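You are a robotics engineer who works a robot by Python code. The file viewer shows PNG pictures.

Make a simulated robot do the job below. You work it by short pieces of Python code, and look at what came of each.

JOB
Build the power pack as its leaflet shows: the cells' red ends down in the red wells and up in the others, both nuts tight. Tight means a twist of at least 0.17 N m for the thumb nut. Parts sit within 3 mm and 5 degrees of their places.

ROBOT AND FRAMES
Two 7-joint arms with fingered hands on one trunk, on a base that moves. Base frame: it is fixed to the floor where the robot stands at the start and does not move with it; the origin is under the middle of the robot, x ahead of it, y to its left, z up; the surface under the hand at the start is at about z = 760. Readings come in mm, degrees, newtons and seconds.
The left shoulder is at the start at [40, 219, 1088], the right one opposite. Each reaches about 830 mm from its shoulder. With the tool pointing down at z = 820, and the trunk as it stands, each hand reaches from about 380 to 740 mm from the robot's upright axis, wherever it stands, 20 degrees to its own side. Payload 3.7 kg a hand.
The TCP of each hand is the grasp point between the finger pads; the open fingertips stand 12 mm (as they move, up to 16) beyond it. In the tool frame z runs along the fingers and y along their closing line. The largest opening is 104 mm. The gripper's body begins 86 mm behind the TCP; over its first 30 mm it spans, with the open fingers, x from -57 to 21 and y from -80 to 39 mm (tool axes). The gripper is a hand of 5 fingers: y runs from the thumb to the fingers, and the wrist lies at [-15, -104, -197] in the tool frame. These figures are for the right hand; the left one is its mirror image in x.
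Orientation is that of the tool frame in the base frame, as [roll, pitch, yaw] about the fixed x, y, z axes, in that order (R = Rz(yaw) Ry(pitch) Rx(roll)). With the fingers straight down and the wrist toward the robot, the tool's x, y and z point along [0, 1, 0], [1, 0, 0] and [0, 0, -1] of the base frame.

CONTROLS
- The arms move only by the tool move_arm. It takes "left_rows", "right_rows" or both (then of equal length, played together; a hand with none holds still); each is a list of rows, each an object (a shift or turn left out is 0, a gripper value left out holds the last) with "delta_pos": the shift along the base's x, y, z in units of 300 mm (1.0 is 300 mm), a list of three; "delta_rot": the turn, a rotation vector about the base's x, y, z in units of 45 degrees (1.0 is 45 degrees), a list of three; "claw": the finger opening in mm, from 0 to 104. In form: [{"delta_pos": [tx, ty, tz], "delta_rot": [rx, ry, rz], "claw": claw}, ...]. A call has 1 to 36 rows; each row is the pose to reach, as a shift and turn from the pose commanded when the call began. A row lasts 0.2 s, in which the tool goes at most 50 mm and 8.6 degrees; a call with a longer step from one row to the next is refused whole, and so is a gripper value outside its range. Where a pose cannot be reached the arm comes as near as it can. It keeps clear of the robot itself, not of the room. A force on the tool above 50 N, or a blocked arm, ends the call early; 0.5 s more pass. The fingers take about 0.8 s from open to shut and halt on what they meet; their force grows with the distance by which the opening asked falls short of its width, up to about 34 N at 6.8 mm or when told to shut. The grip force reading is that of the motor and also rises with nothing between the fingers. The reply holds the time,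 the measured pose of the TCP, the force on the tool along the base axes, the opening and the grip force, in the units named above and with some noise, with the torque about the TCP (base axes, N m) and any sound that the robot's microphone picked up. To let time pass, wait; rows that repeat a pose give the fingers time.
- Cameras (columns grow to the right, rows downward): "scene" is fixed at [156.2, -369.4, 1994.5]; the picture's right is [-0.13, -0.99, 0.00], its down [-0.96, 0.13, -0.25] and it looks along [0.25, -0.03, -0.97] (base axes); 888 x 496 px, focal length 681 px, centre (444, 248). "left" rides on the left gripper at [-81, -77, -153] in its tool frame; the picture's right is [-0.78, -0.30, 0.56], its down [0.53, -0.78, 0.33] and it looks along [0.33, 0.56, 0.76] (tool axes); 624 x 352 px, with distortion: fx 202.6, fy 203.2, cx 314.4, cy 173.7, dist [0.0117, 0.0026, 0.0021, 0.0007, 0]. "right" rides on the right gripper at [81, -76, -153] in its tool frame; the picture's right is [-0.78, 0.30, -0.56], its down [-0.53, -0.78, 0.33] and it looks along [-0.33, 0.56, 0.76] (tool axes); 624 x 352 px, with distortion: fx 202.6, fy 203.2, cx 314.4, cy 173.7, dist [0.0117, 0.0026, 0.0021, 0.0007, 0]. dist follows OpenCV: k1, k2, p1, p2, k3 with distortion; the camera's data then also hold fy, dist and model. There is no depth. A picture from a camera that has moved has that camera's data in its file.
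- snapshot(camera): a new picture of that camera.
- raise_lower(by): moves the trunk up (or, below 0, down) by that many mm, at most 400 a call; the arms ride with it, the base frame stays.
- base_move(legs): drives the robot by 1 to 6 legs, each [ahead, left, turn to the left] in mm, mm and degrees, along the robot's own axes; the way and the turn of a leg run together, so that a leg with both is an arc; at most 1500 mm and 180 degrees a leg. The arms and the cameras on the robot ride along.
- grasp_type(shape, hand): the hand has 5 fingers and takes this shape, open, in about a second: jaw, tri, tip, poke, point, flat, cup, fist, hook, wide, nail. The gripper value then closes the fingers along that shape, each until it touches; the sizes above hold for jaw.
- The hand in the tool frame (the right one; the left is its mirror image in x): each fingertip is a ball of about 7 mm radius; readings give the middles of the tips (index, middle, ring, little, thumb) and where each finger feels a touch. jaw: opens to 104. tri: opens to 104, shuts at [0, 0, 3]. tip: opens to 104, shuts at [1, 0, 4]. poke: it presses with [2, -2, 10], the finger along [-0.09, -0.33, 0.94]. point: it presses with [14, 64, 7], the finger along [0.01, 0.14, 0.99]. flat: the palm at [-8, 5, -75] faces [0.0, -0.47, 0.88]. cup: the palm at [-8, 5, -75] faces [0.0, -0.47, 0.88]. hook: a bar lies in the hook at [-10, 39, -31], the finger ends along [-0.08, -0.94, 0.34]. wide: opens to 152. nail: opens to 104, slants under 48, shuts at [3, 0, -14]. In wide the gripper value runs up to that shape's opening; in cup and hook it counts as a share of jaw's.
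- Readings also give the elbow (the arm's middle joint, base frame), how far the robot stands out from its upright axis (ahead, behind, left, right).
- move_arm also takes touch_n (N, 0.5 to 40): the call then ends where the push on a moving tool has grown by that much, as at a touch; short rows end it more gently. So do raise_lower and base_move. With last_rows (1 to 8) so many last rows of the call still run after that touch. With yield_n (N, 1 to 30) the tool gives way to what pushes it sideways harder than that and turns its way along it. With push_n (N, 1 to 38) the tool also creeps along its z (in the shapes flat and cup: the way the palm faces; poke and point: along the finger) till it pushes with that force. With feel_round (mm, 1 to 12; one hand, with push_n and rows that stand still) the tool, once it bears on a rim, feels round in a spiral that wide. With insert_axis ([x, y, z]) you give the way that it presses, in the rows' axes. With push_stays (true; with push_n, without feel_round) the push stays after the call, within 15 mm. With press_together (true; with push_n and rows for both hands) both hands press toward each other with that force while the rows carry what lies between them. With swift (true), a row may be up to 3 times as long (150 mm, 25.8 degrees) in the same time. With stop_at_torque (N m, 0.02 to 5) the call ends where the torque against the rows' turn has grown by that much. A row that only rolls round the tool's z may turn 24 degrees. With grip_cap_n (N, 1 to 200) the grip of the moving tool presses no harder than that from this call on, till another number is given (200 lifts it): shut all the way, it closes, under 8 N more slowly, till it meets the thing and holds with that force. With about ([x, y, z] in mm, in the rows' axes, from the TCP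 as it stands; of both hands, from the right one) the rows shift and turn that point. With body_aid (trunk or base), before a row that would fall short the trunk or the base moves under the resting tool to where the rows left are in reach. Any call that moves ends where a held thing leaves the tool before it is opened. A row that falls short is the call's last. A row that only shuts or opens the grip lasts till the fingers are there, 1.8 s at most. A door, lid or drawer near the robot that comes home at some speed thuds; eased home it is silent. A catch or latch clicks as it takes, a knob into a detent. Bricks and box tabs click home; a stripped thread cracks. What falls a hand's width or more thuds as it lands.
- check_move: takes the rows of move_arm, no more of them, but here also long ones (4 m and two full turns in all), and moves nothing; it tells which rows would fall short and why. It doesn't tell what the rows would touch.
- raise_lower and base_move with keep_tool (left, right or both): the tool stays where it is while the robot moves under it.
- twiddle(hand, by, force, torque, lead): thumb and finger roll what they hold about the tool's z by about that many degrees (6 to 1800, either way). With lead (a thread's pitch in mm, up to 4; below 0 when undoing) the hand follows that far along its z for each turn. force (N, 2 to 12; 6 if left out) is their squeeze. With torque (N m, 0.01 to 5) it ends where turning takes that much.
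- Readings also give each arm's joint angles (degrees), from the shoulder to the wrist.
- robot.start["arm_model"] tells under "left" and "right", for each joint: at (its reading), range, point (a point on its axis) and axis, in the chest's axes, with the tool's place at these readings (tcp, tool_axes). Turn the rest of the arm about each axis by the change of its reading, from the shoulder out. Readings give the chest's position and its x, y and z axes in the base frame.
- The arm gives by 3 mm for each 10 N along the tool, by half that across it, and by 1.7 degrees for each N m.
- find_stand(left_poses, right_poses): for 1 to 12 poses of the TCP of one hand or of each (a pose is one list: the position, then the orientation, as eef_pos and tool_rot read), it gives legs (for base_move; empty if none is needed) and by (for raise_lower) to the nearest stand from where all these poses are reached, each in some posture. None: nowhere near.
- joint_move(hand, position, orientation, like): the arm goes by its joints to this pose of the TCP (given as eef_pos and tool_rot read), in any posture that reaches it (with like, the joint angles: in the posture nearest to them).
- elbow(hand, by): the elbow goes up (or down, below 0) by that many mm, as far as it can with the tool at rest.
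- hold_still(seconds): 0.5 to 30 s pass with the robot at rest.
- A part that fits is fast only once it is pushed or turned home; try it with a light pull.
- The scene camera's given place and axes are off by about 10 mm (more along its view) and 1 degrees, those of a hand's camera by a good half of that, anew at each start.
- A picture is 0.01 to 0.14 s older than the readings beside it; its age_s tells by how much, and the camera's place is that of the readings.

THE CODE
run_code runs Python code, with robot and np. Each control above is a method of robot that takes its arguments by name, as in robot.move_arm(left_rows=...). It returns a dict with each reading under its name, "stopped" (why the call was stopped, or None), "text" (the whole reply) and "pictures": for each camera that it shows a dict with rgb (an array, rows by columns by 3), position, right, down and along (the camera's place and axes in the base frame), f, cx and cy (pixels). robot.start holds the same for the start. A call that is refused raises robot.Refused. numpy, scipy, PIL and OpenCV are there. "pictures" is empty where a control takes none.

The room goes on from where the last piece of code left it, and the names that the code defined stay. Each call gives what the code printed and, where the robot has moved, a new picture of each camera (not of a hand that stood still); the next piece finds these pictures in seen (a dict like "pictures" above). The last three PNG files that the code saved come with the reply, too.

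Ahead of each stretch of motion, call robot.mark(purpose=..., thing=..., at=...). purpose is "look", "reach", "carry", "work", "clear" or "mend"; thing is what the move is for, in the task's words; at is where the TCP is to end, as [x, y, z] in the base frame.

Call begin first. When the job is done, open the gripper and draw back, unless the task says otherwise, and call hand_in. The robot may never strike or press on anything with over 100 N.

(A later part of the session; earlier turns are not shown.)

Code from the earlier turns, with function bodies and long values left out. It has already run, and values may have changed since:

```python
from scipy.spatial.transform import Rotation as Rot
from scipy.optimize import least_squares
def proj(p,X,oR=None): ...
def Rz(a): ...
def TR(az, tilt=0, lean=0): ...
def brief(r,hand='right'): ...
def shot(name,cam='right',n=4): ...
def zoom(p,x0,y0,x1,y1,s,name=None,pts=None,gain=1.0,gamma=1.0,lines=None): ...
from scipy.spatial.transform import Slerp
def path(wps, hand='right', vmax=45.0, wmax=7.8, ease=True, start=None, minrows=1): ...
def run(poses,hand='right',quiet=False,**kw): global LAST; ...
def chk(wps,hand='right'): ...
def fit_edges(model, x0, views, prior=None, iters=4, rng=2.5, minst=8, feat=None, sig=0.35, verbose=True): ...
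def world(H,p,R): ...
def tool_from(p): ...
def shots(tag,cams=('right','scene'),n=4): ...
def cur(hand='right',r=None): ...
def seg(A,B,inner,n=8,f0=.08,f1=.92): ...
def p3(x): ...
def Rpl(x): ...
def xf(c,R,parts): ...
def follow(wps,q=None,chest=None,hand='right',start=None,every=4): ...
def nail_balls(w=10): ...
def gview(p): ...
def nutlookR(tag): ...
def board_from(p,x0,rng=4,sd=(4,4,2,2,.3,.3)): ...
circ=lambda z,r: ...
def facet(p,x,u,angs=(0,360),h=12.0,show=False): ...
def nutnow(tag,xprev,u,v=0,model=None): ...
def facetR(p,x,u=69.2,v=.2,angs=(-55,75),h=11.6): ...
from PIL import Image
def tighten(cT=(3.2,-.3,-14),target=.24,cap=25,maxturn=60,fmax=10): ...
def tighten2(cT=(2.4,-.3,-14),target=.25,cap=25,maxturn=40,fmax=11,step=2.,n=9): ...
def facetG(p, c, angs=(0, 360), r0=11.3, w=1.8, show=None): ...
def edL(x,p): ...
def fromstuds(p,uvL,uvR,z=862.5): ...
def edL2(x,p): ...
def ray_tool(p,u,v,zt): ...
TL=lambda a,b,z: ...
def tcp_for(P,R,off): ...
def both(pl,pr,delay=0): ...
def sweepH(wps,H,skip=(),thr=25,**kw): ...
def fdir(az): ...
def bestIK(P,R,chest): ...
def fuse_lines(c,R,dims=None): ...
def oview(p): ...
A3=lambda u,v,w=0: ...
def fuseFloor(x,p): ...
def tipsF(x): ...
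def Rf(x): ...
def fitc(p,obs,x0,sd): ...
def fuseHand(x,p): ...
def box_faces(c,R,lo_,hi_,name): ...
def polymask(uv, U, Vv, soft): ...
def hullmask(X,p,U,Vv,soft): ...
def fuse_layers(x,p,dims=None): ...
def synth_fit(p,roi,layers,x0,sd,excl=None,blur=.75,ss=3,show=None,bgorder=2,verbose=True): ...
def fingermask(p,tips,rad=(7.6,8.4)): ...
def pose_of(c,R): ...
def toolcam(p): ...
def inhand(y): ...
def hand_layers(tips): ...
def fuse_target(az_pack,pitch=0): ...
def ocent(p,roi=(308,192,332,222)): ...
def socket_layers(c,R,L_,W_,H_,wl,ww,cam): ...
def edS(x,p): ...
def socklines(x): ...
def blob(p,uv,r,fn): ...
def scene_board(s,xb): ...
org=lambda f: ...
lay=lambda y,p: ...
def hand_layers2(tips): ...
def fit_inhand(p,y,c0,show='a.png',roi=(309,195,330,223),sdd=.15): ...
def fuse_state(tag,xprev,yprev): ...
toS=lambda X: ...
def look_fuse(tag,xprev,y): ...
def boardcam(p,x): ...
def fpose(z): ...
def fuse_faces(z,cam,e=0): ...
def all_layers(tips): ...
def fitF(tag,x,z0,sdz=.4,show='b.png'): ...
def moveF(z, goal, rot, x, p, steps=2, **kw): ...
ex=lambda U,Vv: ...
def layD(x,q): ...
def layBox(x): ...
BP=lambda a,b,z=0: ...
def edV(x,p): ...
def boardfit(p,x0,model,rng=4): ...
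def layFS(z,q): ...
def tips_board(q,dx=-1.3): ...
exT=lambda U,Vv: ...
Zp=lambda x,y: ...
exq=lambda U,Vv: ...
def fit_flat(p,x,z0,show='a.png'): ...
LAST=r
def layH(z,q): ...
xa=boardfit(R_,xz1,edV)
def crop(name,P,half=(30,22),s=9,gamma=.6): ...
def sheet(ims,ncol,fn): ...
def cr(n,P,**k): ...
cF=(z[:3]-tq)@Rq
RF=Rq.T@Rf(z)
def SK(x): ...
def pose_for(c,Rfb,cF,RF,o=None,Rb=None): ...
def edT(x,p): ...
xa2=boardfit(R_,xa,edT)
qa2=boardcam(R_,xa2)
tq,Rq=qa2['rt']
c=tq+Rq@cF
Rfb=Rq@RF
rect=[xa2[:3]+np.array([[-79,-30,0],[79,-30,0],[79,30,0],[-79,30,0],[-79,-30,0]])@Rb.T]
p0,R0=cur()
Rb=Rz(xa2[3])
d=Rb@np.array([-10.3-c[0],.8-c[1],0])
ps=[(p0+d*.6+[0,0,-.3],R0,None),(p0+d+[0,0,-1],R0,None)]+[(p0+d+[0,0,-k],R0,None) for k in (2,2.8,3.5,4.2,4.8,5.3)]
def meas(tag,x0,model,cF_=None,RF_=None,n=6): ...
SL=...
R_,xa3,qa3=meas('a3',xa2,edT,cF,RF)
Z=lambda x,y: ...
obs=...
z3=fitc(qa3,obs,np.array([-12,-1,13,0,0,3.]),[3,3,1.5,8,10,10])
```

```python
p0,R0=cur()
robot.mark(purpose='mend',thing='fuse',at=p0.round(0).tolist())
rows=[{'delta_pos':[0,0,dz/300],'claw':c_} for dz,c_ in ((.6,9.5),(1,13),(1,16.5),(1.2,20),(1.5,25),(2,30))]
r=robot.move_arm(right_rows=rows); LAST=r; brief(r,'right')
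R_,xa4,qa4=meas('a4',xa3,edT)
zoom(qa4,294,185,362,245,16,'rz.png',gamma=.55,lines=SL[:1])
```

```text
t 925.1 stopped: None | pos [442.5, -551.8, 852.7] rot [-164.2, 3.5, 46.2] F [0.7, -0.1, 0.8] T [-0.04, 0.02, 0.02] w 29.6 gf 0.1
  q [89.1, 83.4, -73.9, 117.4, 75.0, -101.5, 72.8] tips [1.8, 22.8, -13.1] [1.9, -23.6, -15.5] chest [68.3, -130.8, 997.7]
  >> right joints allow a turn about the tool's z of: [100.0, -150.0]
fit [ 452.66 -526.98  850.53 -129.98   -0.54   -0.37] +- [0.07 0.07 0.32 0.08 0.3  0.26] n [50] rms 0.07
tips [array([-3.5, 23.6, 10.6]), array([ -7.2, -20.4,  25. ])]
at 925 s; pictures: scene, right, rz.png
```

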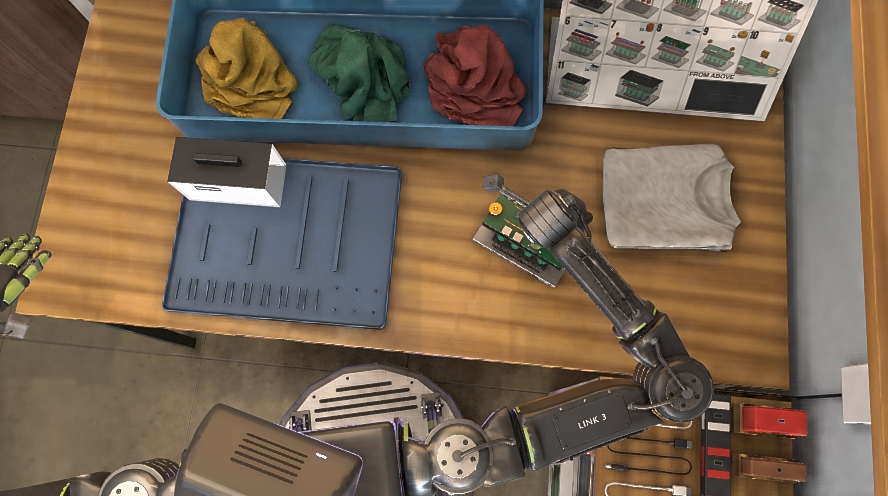

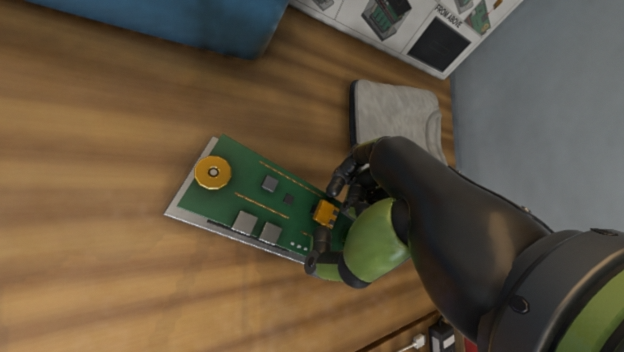

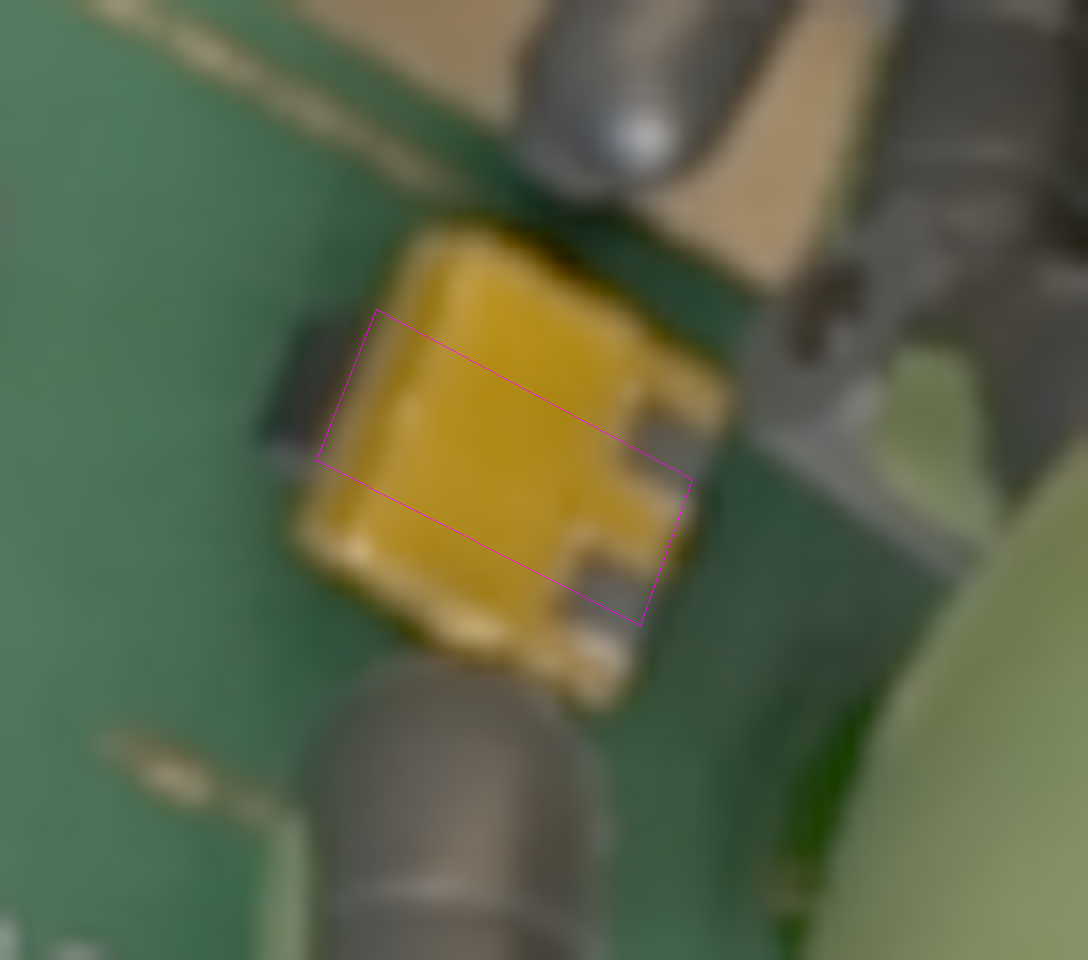

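```python
obs=[((0,-9.5,-2.75),Z(297,535)),((0,-9.5,2.75),Z(350,562)),((0,9.5,-2.75),Z(418,228)),((0,9.5,2.75),Z(478,225)),((20.7,9.5,1.9),Z(738,385)),((20.7,-9.5,1.9),Z(612,715)),((14.7,7,1.9),Z(645,400)),((14.7,2,1.9),Z(612,475)),((14.7,-2,1.9),Z(585,540)),((14.7,-7,1.9),Z(550,625))]
z4=fitc(qa4,obs,np.array([-12,0,11.75,0,0,0.]),[3,3,.3,8,1,1])
AZ=xa4[3]+90+z4[3]; oS,RS=SK(xa4)
PBc=np.array([2.6-1.3,-.6,-14.3])
Rg=TR(AZ,68,0); Pp=oS+RS@(z4[:3]+Rf(z4)@[4,0,.5]); g=tcp_for(Pp,Rg,PBc); print(g.round(1))
p0,R0=cur(); P0=p0+R0@PBc; sl=Slerp([0,1],Rot.from_matrix([R0,Rg]))
w=[]
for f,dz in ((.2,2),(.5,4),(.8,3.5),(1,1.5)):
    R=sl(f).as_matrix(); w.append((tcp_for(P0+(Pp-P0)*f+[0,0,dz],R,PBc),R,30))
chk(w); sweepH(w,nail_balls(30))
# clearance of the tips to the fuse along the way
m=99
for p,R,_ in path(w,vmax=3,wmax=2,ease=False):
    Hh=world(nail_balls(30),p,R); q=((Hh[:,:3]-oS)@RS-z4[:3])@Rf(z4); d=np.maximum(np.abs(q-[10.3,0,0])-[10.3,9.5,2.75],0); m=min(m,(np.linalg.norm(d,axis=1)-Hh[:,3]).min())
print('fuse clearance',m)
```

```text
fit [-11.3   0.3  11.8  -2.1   0.7  -0.2] +- [0.2 0.2 0.3 0.6 0.8 0.9] res [-0.5  0.6 -0.5 -0.4  0.4  0.1  0.   0.4 -0.1  0.7  0.2 -0.4  0.  -0.6  0.1 -0.2  0.1 -0.1  0.2 -0.1]
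[ 438.4 -560.   858.6]
every row is in reach
clear {'plate': (12.1, 1.0), 'pcb': (5.7, 1.0), 'socket': (10.4, 1.0), 'usb1': (5.3, 1.0), 'usb2': (6.1, 1.0), 'ind': (20.2, 1.0), 'nutL': (15.4, 1.0)}
fuse clearance 5.80192455727687
at 925 s; pictures: scene
```

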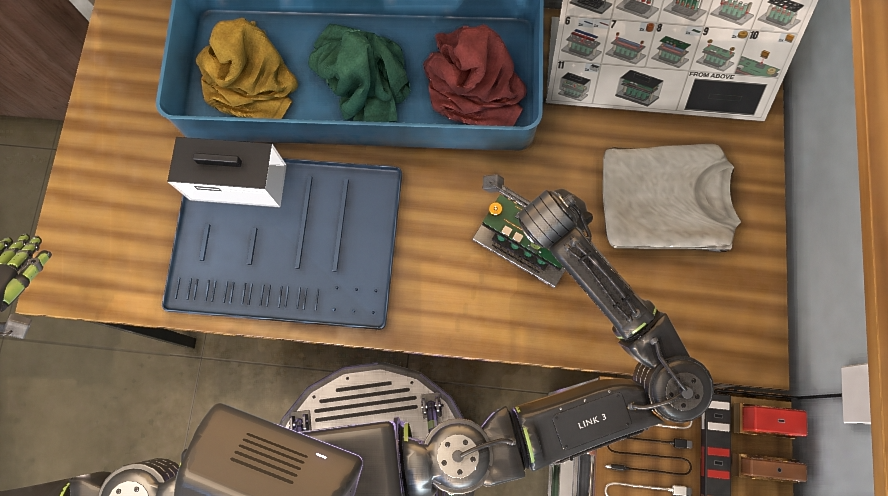

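```python
w=[]
for f,dz in ((.08,6),(.3,13),(.7,16),(.95,12),(1,5)):
    R=sl(f).as_matrix(); w.append((tcp_for(P0+(Pp-P0)*f+[0,0,dz],R,PBc),R,30))
chk(w); sweepH(w,nail_balls(30))
robot.mark(purpose='reach',thing='fuse',at=g.round(0).tolist())
ps=path(w,vmax=10,wmax=4.5); print(len(ps))
r=run(ps,touch_n=None) if False else run(ps)
R_,S_=shots('a5',n=6)
Image.fromarray(R_['rgb']).resize((1248,704),Image.LANCZOS).save('r.png')
zoom(R_,284,175,372,255,12,'rz.png',gamma=.55)
```

```text
every row is in reach
clear {'plate': (14.4, 0.03), 'pcb': (8.0, 0.03), 'socket': (11.5, 0.03), 'usb1': (8.5, 1.0), 'usb2': (9.6, 1.0), 'nutL': (18.8, 1.0), 'ind': (22.8, 1.0)}
16
t 928.9 stopped: None | pos [440.2, -556.9, 863.1] rot [179.6, 67.5, 47.5] F [-0.4, 0.1, 0.2] T [0.0, 0.02, -0.01] w 30.0 gf 0.1
  q [124.8, 37.2, -146.5, 112.0, 72.9, -115.5, 76.3] tips [1.8, 22.8, -13.1] [1.9, -23.6, -15.5] chest [69.8, -131.2, 998.4]
  >> right joints allow a turn about the tool's z of: [0.0, -140.0]
at 929 s; pictures: scene, right, r.png, rz.png
```

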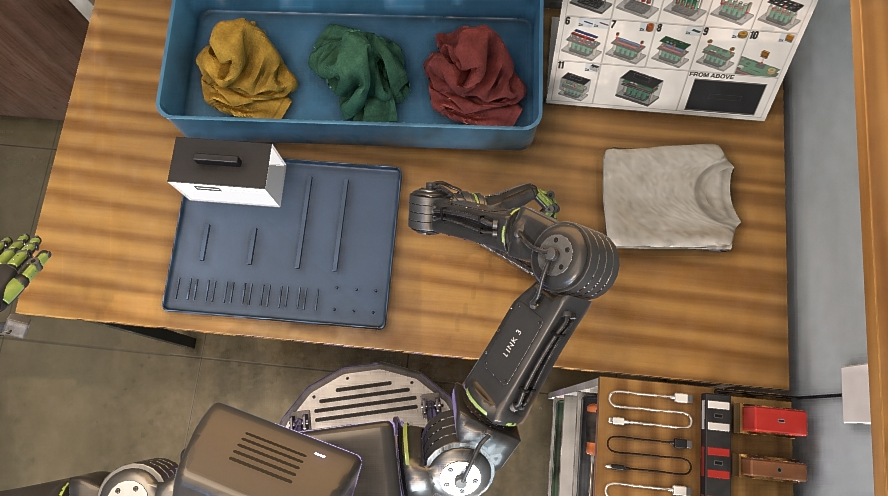

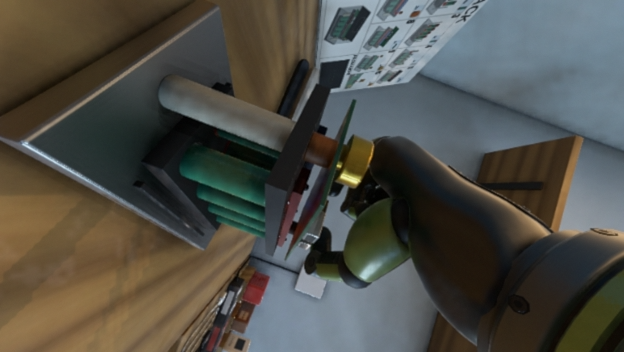

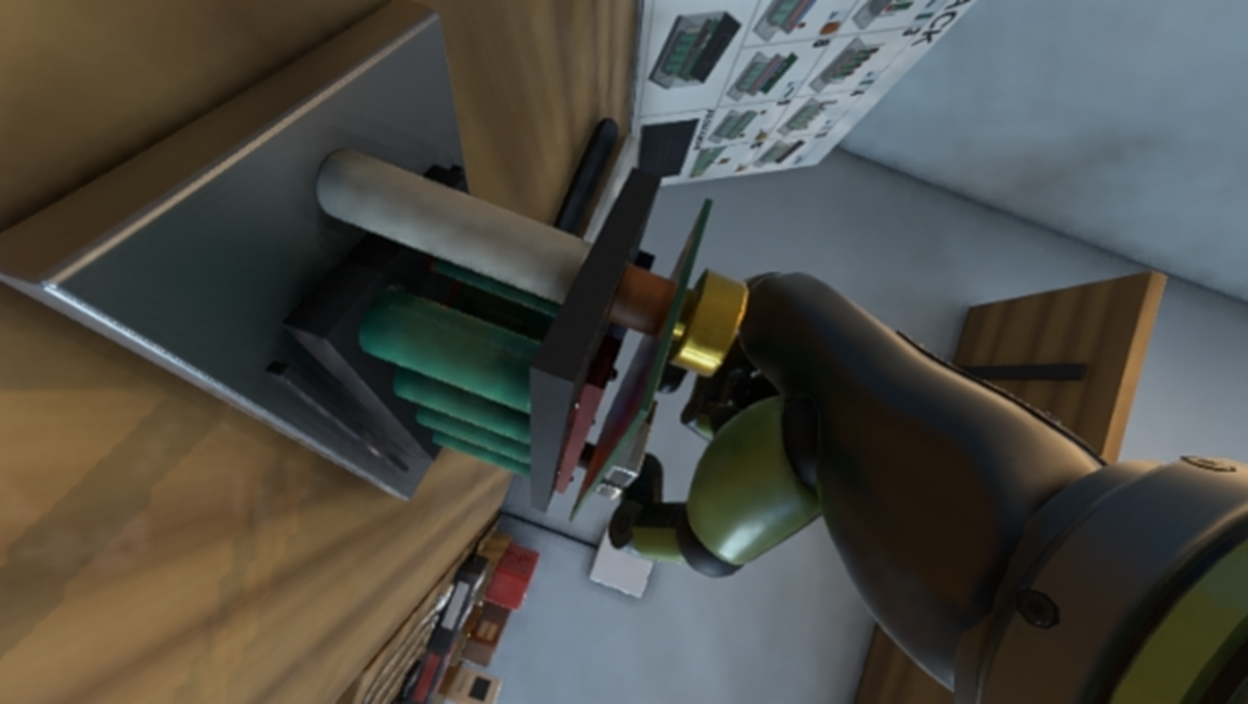

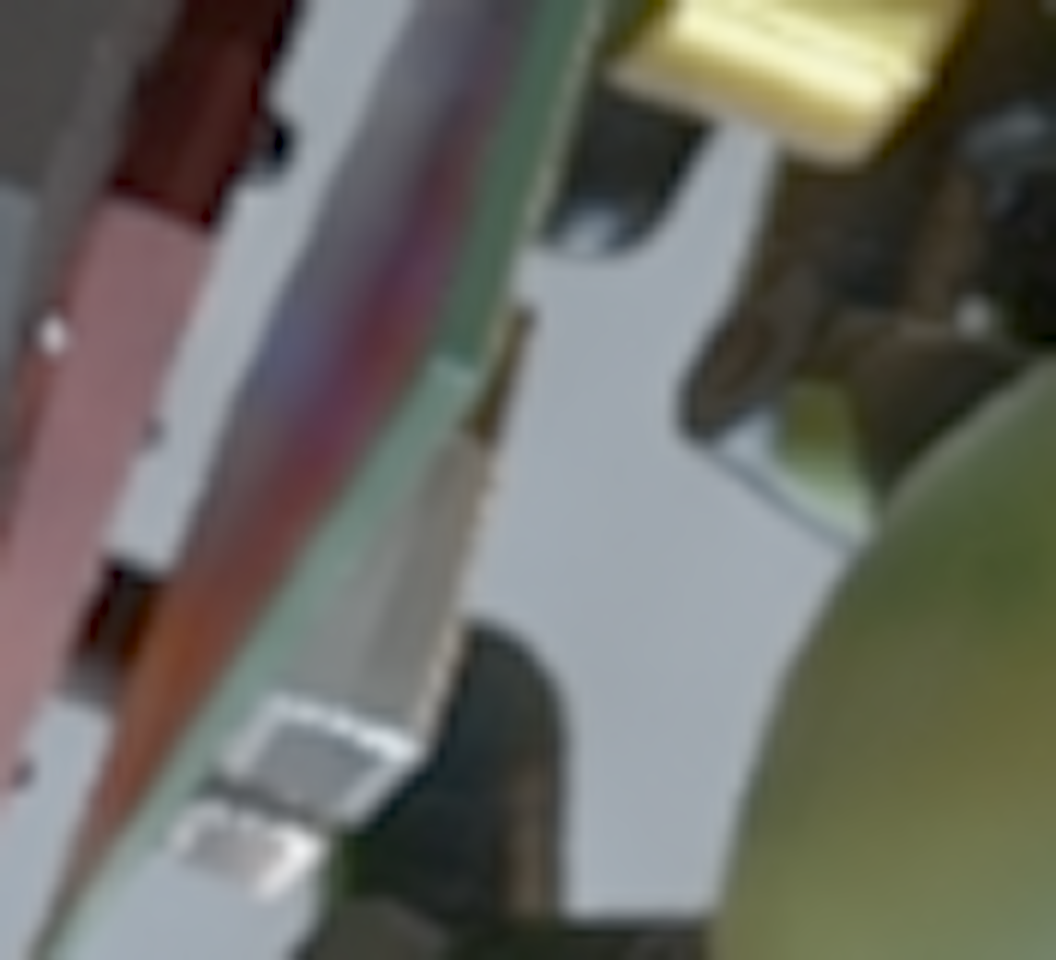

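```python
def edU(x,p):
    L,W=79,30
    return xf(x[:3],Rpl(x),[seg(A3(-L,8,0),A3(-L,W-1,0),A3(0,0,-1),8),seg(A3(-L,-W+1,0),A3(-L,-20,0),A3(0,0,-1),4),seg(A3(-L+2,W,-1.6),A3(-45,W,-1.6),A3(0,-3,0),8),seg(A3(20,-W,0),A3(L-3,-W,0),A3(0,0,-1),6),seg(A3(L,-W+1,-1.6),A3(L,-15,-1.6),A3(-5,0,0),4),seg(A3(L,10,-1.6),A3(L,W-2,-1.6),A3(-5,0,0),4)])
R_['rt']=tool_from(R_)
def rectB(x): 
    Rb=Rpl(x); return [x[:3]+np.array([[-79,-30,z_],[79,-30,z_],[79,30,z_],[-79,30,z_],[-79,-30,z_]])@Rb.T for z_ in (0,-1.6)]
x0=xa4.copy(); x0[4:]=0
zoom(R_,260,80,400,270,5,'r.png',gamma=.6,lines=rectB(x0))
xa5=fit_edges(edU,x0,[gview(R_)],lambda y:(y-x0)/np.array([2,2,2,.5,.5,.5]),iters=9,rng=3,minst=5)
qa5=boardcam(R_,xa5); print([t.round(1) for t in tips_board(qa5)],np.array(qa5['position']).round(1))
zoom(R_,260,80,400,270,5,'rz.png',gamma=.6,lines=rectB(xa5))
```

```text
fit [ 450.25 -533.36  850.76 -129.67    0.72   -0.2 ] +- [0.84 1.49 0.13 0.48 0.14 0.07] n [34] rms 0.35
[array([-14.2,  21.2,  16.5]), array([-18.4, -25.1,  18. ])] [-178.1  -71.4   -2.9]
at 929 s; pictures: r.png, rz.png
```

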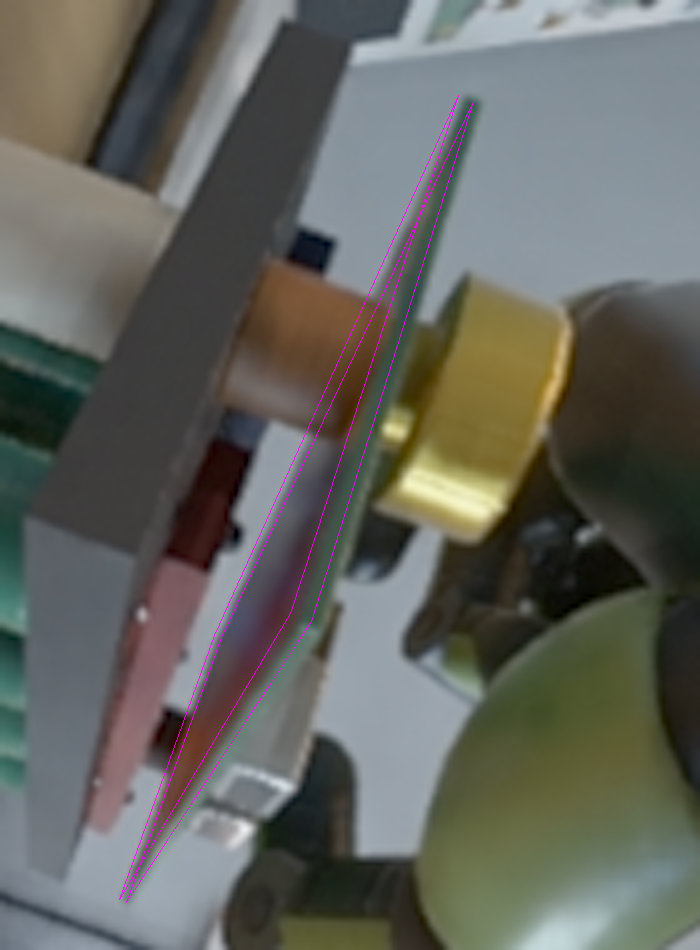

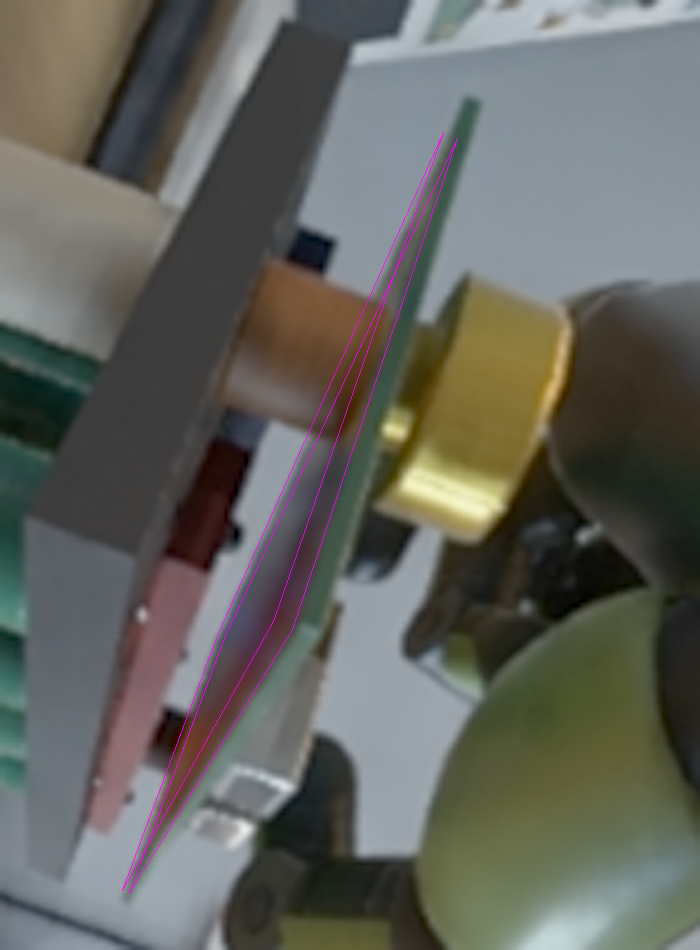

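```python
Z5=lambda x,y:(260+(x+.5)/5-.5,80+(y+.5)/5-.5)
cor=[((-79,30,0),Z5(481,100)),((-79,30,-1.6),Z5(463,95)),((-79,-30,0),Z5(319,629)),((-79,-30,-1.6),Z5(303,622)),((79,-30,0),Z5(131,903)),((79,-30,-1.6),Z5(123,900))]
def cornerfit(p,cor,x0,sd):
    X=np.array([c[0] for c in cor],float); U=np.array([c[1] for c in cor])
    s=least_squares(lambda x:np.r_[(proj(p,x[:3]+X@Rpl(x).T)-U).ravel()/.4,(x-x0)/np.array(sd)],x0); print(s.x.round(2),(s.fun[:-6]*.4).round(1),np.sqrt(np.diag(np.linalg.inv(s.jac.T@s.jac))).round(2)); return s.x
xa5=cornerfit(R_,cor,x0,[2,2,2,.4,.4,.4]); qa5=boardcam(R_,xa5); print([t.round(1) for t in tips_board(qa5)],np.array(qa5['position']).round(1))
circ=lambda c,r,q:[c+r*(np.cos(t)*np.array(q['right'])+np.sin(t)*np.array(q['down'])) for t in np.linspace(0,2*np.pi,25)]
tb=tips_board(qa5)
zoom(qa5,300,180,360,245,14,'rz.png',gamma=.55,lines=SL[:1]+fuse_lines(z4[:3],Rf(z4))[:2]+[circ(tb[0],6.5,qa5),circ(tb[1],7.5,qa5)])
```

```text
[ 452.87 -526.37  851.19 -129.76   -0.26   -0.02] [-0.3  0.1  0.4 -0.   0.5  0.1 -0.6 -0.1 -0.1 -0.   0.   0. ] [0.12 0.28 0.15 0.09 0.15 0.11]
[array([-7.2, 23.4, 16.7]), array([-11.3, -22.9,  17.3])] [-170.9  -69.1   -4.8]
at 929 s; pictures: rz.png
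```

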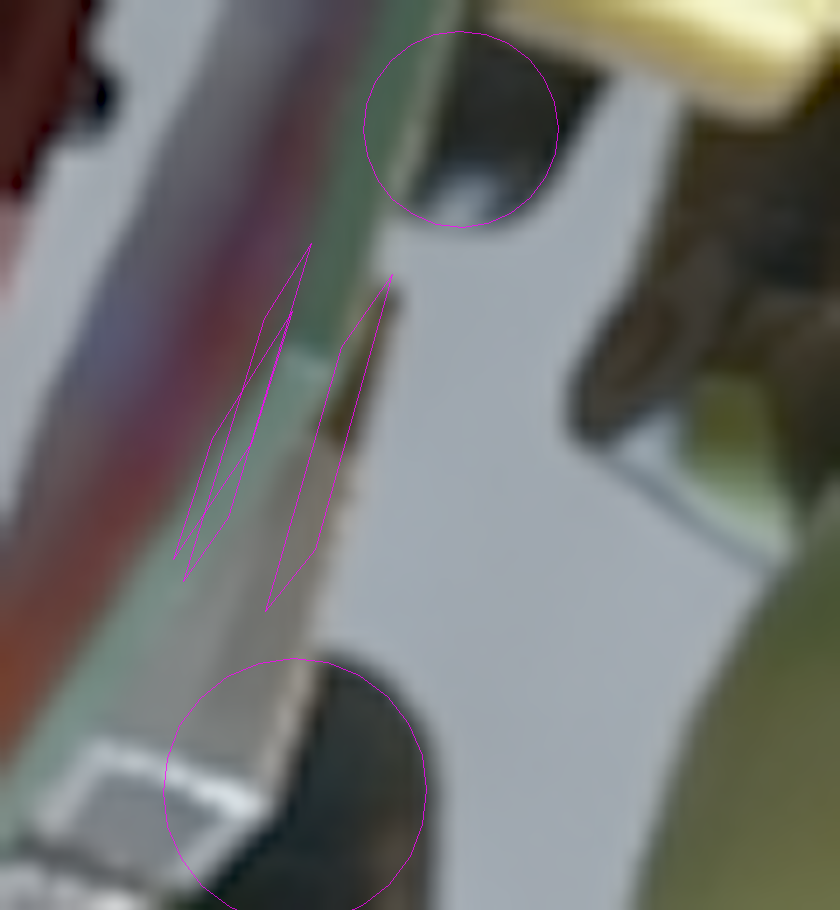

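```python
p0,R0=cur(); Rb=Rz(xa5[3]); d=Rb@np.array([2.1,-.2,-5.0])
robot.mark(purpose='reach',thing='fuse',at=(p0+d).round(0).tolist())
ps=[(p0+d*f,R0,c_) for f,c_ in ((.3,30),(.6,26),(.85,26),(1,26),(1,26))]
r=run(ps,touch_n=2)
R_=shot('Ra6','right',6); R_['rt']=tool_from(R_)
zoom(R_,260,80,400,270,5,'r.png',gamma=.6)
zoom(R_,300,180,360,245,14,'rz.png',gamma=.55)
```

```text
t 930.3 stopped: None | pos [437.0, -559.5, 858.7] rot [179.8, 67.5, 47.8] F [0.5, 0.4, -0.2] T [-0.01, 0.01, 0.01] w 26.8 gf 0.0
  q [124.1, 37.5, -146.7, 112.4, 72.5, -115.3, 77.2] tips [1.7, 20.2, -13.5] [2.9, -21.5, -15.5] chest [69.8, -131.3, 998.4]
  >> right joints allow a turn about the tool's z of: [0.0, -140.0]
at 930 s; pictures: scene, right, r.png, rz.png
```

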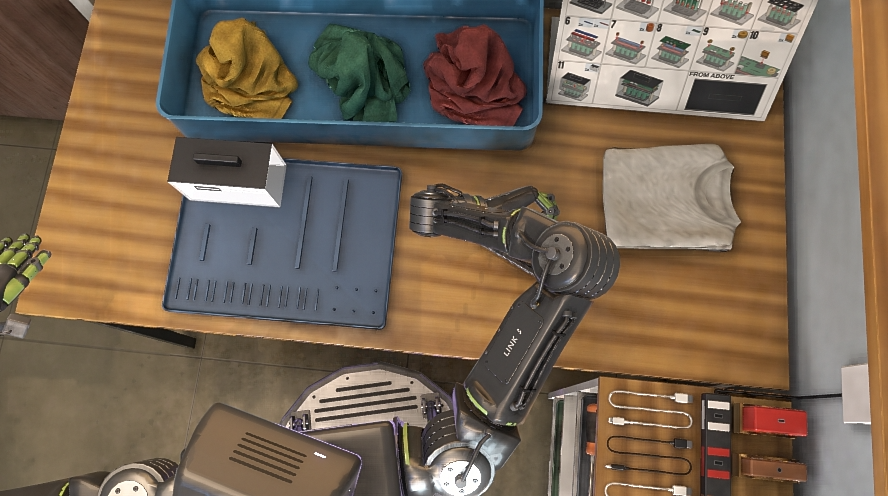

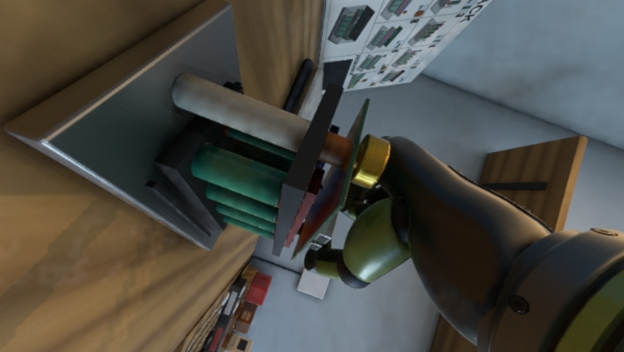

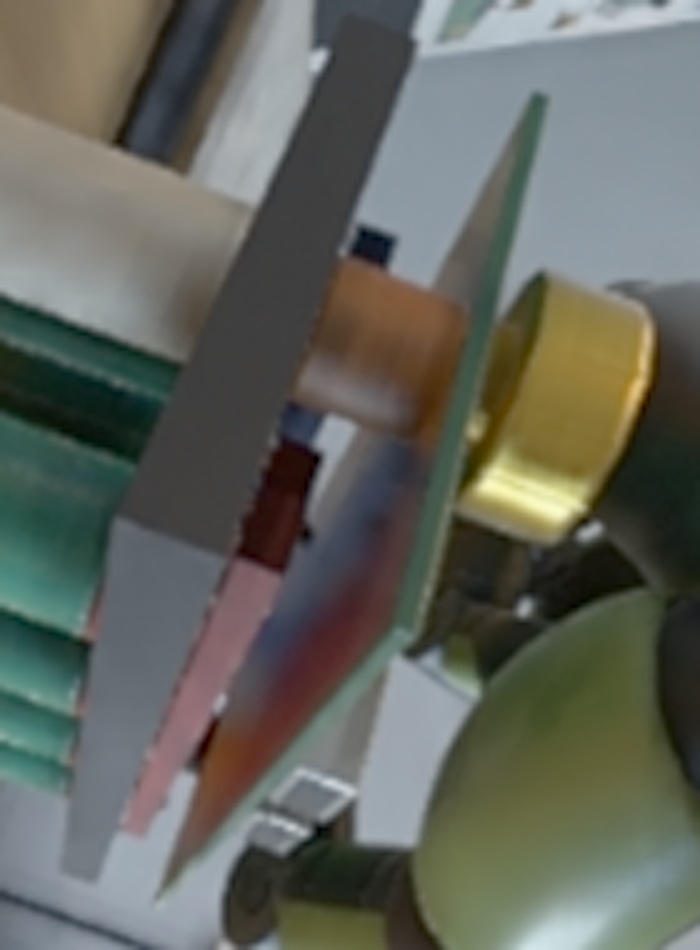

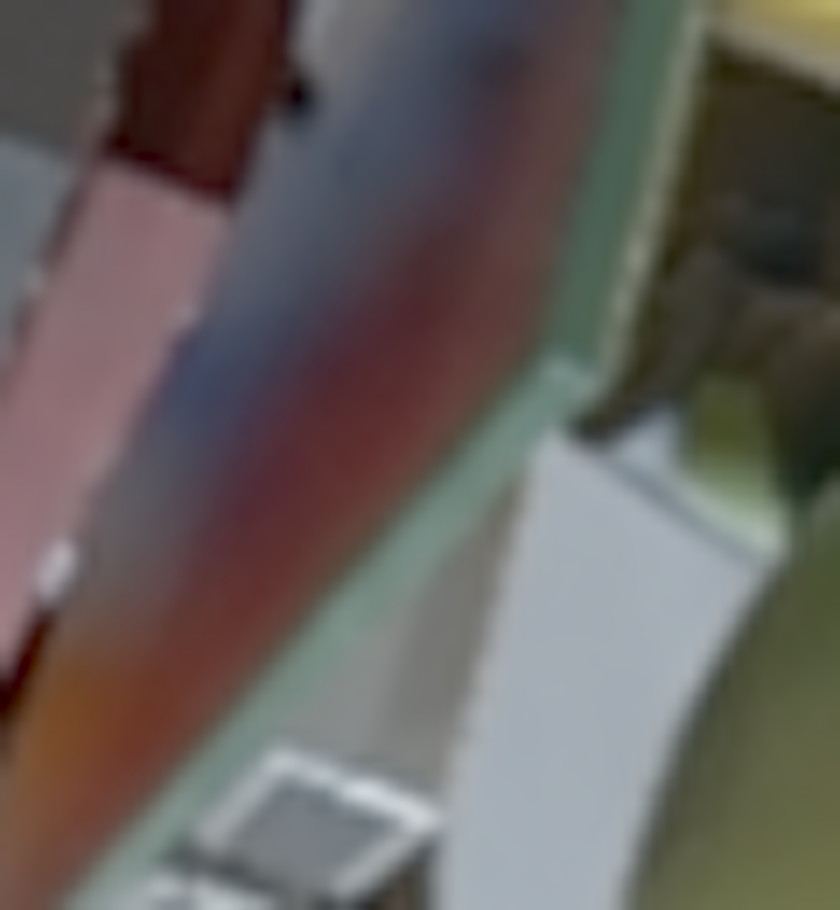

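```python
cor=[((-79,30,0),Z5(549,97)),((-79,30,-1.6),Z5(532,91)),((-79,-30,0),Z5(416,636)),((-79,-30,-1.6),Z5(398,627)),((79,-30,0),Z5(163,905)),((79,-30,-1.6),Z5(156,902))]
xa6=cornerfit(R_,cor,xa5,[2,2,2,.3,.3,.3]); qa6=boardcam(R_,xa6); print([t.round(1) for t in tips_board(qa6)],np.array(qa6['position']).round(1), np.array(qa6['position']-qa5['position']).round(1))
zoom(R_,260,80,400,270,5,'r.png',gamma=.6,lines=rectB(xa6))
print(LAST['right_fingertips'], LAST['right_elbow'])
```

```text
[ 453.29 -525.92  851.67 -129.61   -0.28    0.  ] [-0.2  0.   0.2  0.   0.4 -0.1 -0.4  0.1  0.   0.  -0.1  0.1] [0.11 0.27 0.15 0.09 0.14 0.1 ]
[array([-5.3, 19.5, 10.8]), array([ -9.3, -22.1,  10.2])] [-168.7  -70.1  -11. ] [ 2.2 -0.9 -6.2]
[[1.7, 20.2, -13.5], [-9.0, -2.9, -47.3], [-25.1, -6.8, -56.6], [-35.3, -7.9, -62.3], [2.9, -21.5, -15.5]] [332.0, -535.4, 1131.4]
at 930 s; pictures: r.png
```

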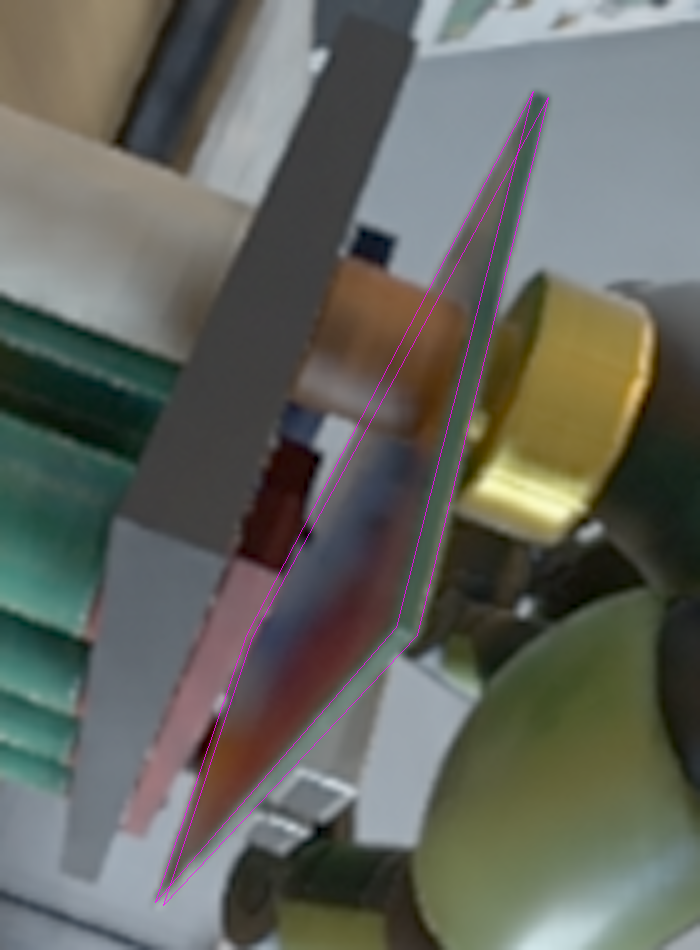

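```python
p0,R0=cur(); d=Rb@np.array([0,.9,1.8])
robot.mark(purpose='reach',thing='fuse',at=(p0+d).round(0).tolist())
r=run([(p0+d*.6,R0,None),(p0+d,R0,None)])
R_=shot('Ra7','right',6); R_['rt']=tool_from(R_)
xx=xa6.copy(); print(np.array(boardcam(R_,xx)['position']).round(1))
zoom(R_,260,80,400,270,5,'r.png',gamma=.6)
```

```text
t 931.3 stopped: None | pos [439.9, -559.2, 860.1] rot [179.8, 67.4, 47.8] F [-0.4, 0.1, 0.1] T [-0.02, 0.0, 0.0] w 26.8 gf 0.2
  q [124.4, 37.5, -146.7, 112.1, 72.4, -115.3, 76.6] tips [1.7, 20.2, -13.5] [2.9, -21.5, -15.5] chest [69.8, -131.3, 998.4]
  >> right joints allow a turn about the tool's z of: [0.0, -140.0]
[-168.4  -67.1   -9.4]
at 931 s; pictures: scene, r.png
```

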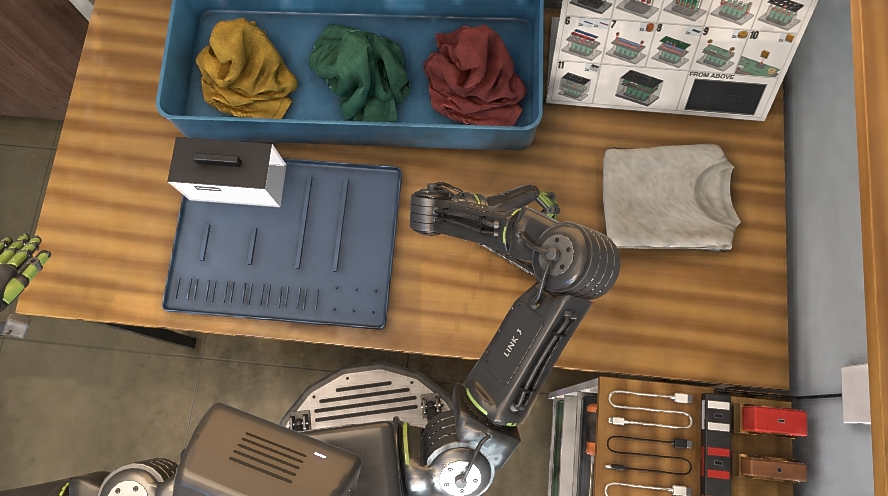

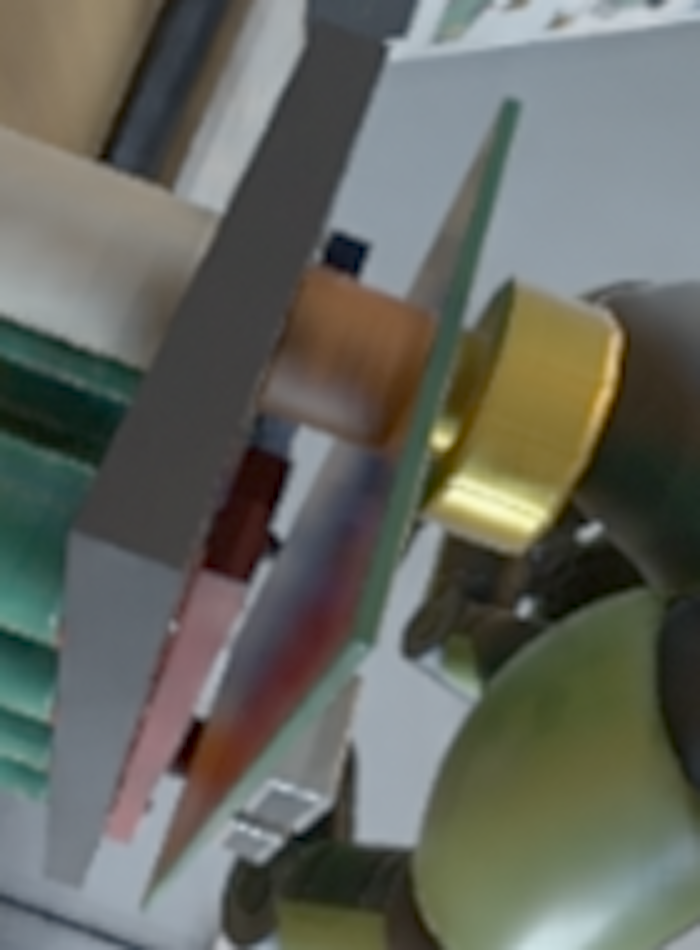

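```python
cor=[((-79,30,0),Z5(521,103)),((-79,30,-1.6),Z5(504,97)),((-79,-30,0),Z5(373,649)),((-79,-30,-1.6),Z5(356,641)),((79,-30,0),Z5(146,911)),((79,-30,-1.6),Z5(140,908))]
xa7=cornerfit(R_,cor,xa6,[2,2,2,.3,.3,.3]); qa7=boardcam(R_,xa7); print([t.round(1) for t in tips_board(qa7)],np.array(qa7['position']).round(1))
print(qa7['rt'][0]+qa7['rt'][1]@[1.6,-.6,-14.3])
```

```text
[ 453.58 -527.03  850.66 -129.67   -0.2     0.1 ] [-0.2 -0.   0.2 -0.   0.5  0.  -0.5 -0.   0.2 -0.  -0.1  0. ] [0.11 0.27 0.15 0.09 0.14 0.1 ]
[array([-5.7, 21.5, 13.4]), array([ -9.7, -20.1,  12.9])] [-169.   -68.2   -8.5]
[-7.73  0.72 12.49]
at 931 s; pictures: none, as the robot has not moved
```

```python
robot.mark(purpose='reach',thing='fuse',at=cur()[0].round(0).tolist())
r=robot.move_arm(right_rows=[{'claw':0},{'claw':0}],grip_cap_n=2); LAST=r; brief(r,'right')
R_=shot('Ra8','right',6); R_['rt']=tool_from(R_)
zoom(R_,300,180,360,245,14,'rz.png',gamma=.55)
```

```text
t 932.7 stopped: None | pos [439.8, -559.2, 860.0] rot [179.8, 67.4, 47.8] F [-0.8, 0.3, -0.2] T [0.03, -0.02, -0.01] w 16.4 gf 2.1
  q [124.3, 37.5, -146.7, 112.1, 72.4, -115.3, 76.6] tips [2.6, 14.1, -14.4] [3.7, -17.3, -15.1] chest [69.8, -131.3, 998.4]
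  >> left_mean force: [-0.11, 0.14, -0.03]
  >> right_mean force: [-0.04, 0.17, 0.14]
  >> right_touch: [[3.4, 7.9, -14.2], -, -, -, [3.1, -11.0, -15.2]]
  >> right joints allow a turn about the tool's z of: [0.0, -140.0]
at 933 s; pictures: scene, right, rz.png
```

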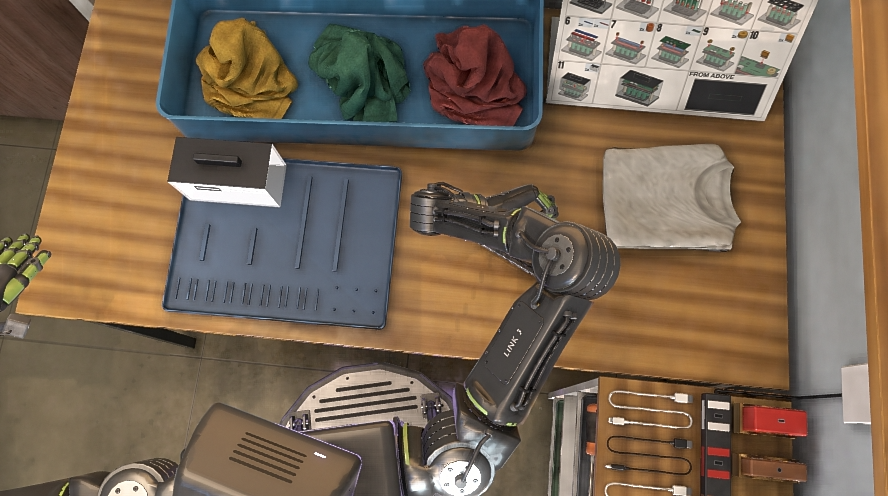

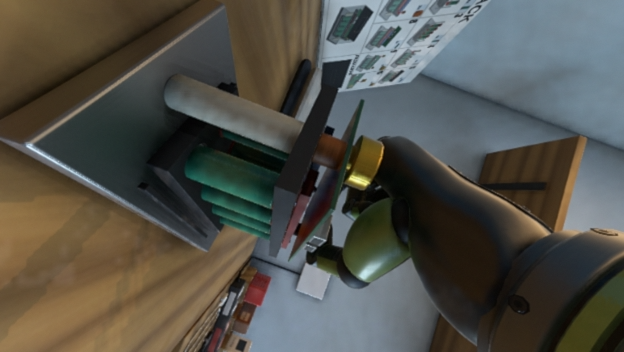

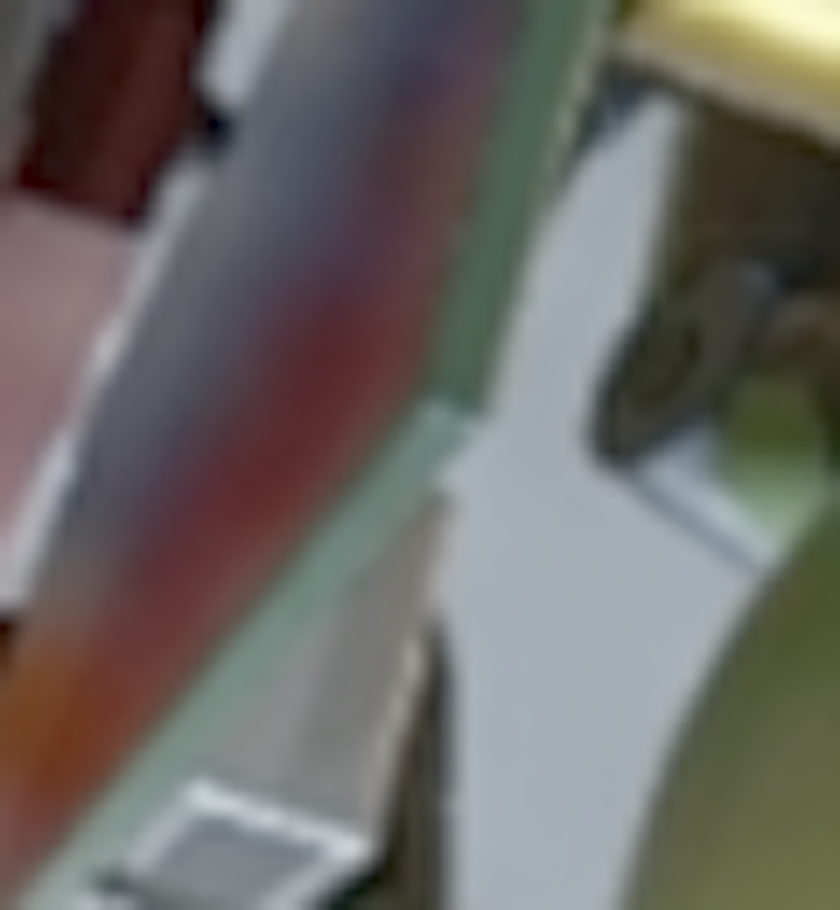

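```python
r=robot.move_arm(right_rows=[{'claw':0},{'claw':0}],grip_cap_n=4); LAST=r; brief(r,'right')
p0,R0=cur()
AZ0=xa7[3]+90; oS,RS=SK(xa7)
cF=(z4[:3]+[0,.4,.2]-qa7['rt'][0])@qa7['rt'][1]; RF=qa7['rt'][1].T@Rf(z4); print(cF.round(1),RF.round(2))
# upright: u down, v along -a (index side), 
Rup=np.array([[0,0,-1.],[-1,0,0],[0,1,0]]).T; print(np.linalg.det(Rup))
gI,RI=pose_for([0,0,9+20.7+8],Rup,cF,RF); print(gI.round(1),Rot.from_matrix(RI).as_euler('xyz',degrees=True).round(1))
```

```text
t 933.6 stopped: None | pos [439.9, -559.1, 860.3] rot [179.6, 67.4, 47.5] F [-0.9, 0.7, 0.3] T [0.0, 0.01, 0.01] w 14.2 gf 3.7
  q [124.4, 37.5, -146.7, 112.1, 72.4, -115.3, 76.6] tips [2.7, 13.7, -12.7] [3.0, -15.7, -14.9] chest [69.7, -131.2, 998.4]
  >> left_mean force: [-0.17, -0.08, -0.07]
  >> right_mean force: [0.13, 0.27, 0.47]
  >> right_touch: [[3.0, 8.9, -12.7], -, -, -, [2.8, -9.9, -14.4]]
  >> right joints allow a turn about the tool's z of: [0.0, -140.0]
[  3.4  -0.8 -17.4] [[-0.37  0.01 -0.93]
 [ 0.    1.    0.01]
 [ 0.93 -0.   -0.37]]
1.0
[ 441.4 -552.3  870.9] [-179.7  -21.8  139.8]
at 934 s; pictures: scene
```

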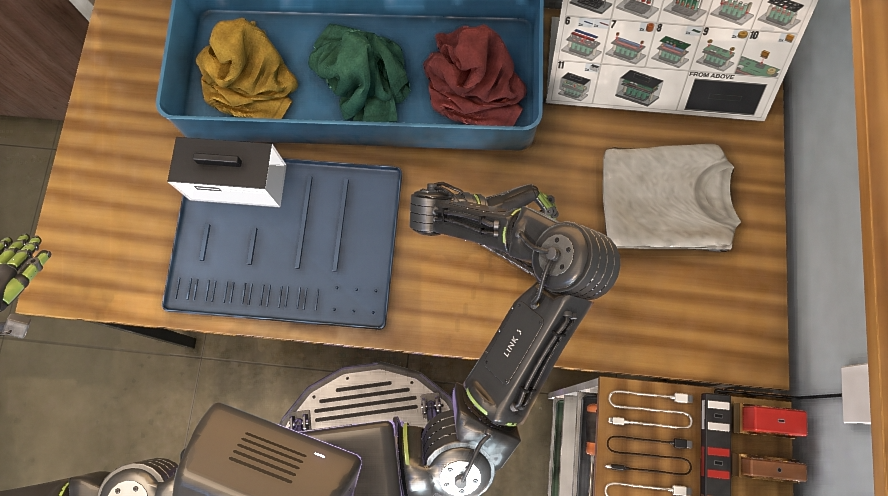

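```python
PP=np.array([1.6,-.6,-14.0]); P0=p0+R0@PP; P1=gI+RI@PP
def wp(P,R,c=None): return (tcp_for(P,R,PP),R,c)
A0=AZ0-2.4
w=[wp(P0+[0,0,6],R0),wp(P0+[0,0,15],TR(A0,62)),wp(P0*.7+P1*.3+[0,0,21],TR(A0+12,35)),wp(P0*.3+P1*.7+[0,0,13],TR(A0+48,2)),wp(P1+[0,0,3],TR(A0+82,-18)),(gI,RI,None)]
chk(w); sweepH(w,nail_balls(15)); follow(w,every=6)
m=[]
for p,R,_ in path(w,vmax=3,wmax=3,ease=False):
    X=np.vstack(fuse_lines(p+R@cF,R@RF)); m.append(X[:,2].min()-oS[2])
print(np.round(m[::4],1), len(path(w,vmax=10,wmax=5)))
```

```text
every row is in reach
clear {'plate': (17.7, 0.01), 'pcb': (11.3, 0.01), 'socket': (7.3, 0.01), 'nutL': (21.8, 0.01), 'usb1': (9.6, 0.01), 'usb2': (12.1, 0.01), 'ind': (24.2, 0.01), 'nutR': (20.7, 1.0)}
[ 127.   42. -144.  112.   72. -112.   72.] err 10.7 elbow [ 314. -550. 1134.] cam-forearm 109
[ 138.   54. -143.  122.   67. -107.   73.] err 0.0 elbow [ 252. -597. 1135.] cam-forearm 109
[ 149.   73. -142.  129.   62.  -97.   61.] err 0.0 elbow [ 176. -647. 1083.] cam-forearm 109
[ 156.   92. -138.  128.   67.  -89.   36.] err 0.0 elbow [ 122. -666.  995.] cam-forearm 109
[ 160.  104. -134.  120.   81.  -83.   12.] err 0.0 elbow [  99. -660.  936.] cam-forearm 109
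[ 162.  101. -139.  105.  103.  -82.  -11.] err 0.0 elbow [ 108. -663.  951.] cam-forearm 107
[ 152.   88. -144.   89.  130.  -82.  -37.] err 0.0 elbow [ 134. -665. 1013.] cam-forearm 92
[ 146.   83. -144.   85.  137.  -84.  -45.] err 0.0 elbow [ 149. -662. 1033.] cam-forearm 84
[12.4 24.  27.4 28.9 28.4 27.1 25.8 24.7 23.6 22.4 21.2 19.5] 29
at 934 s; pictures: scene
```

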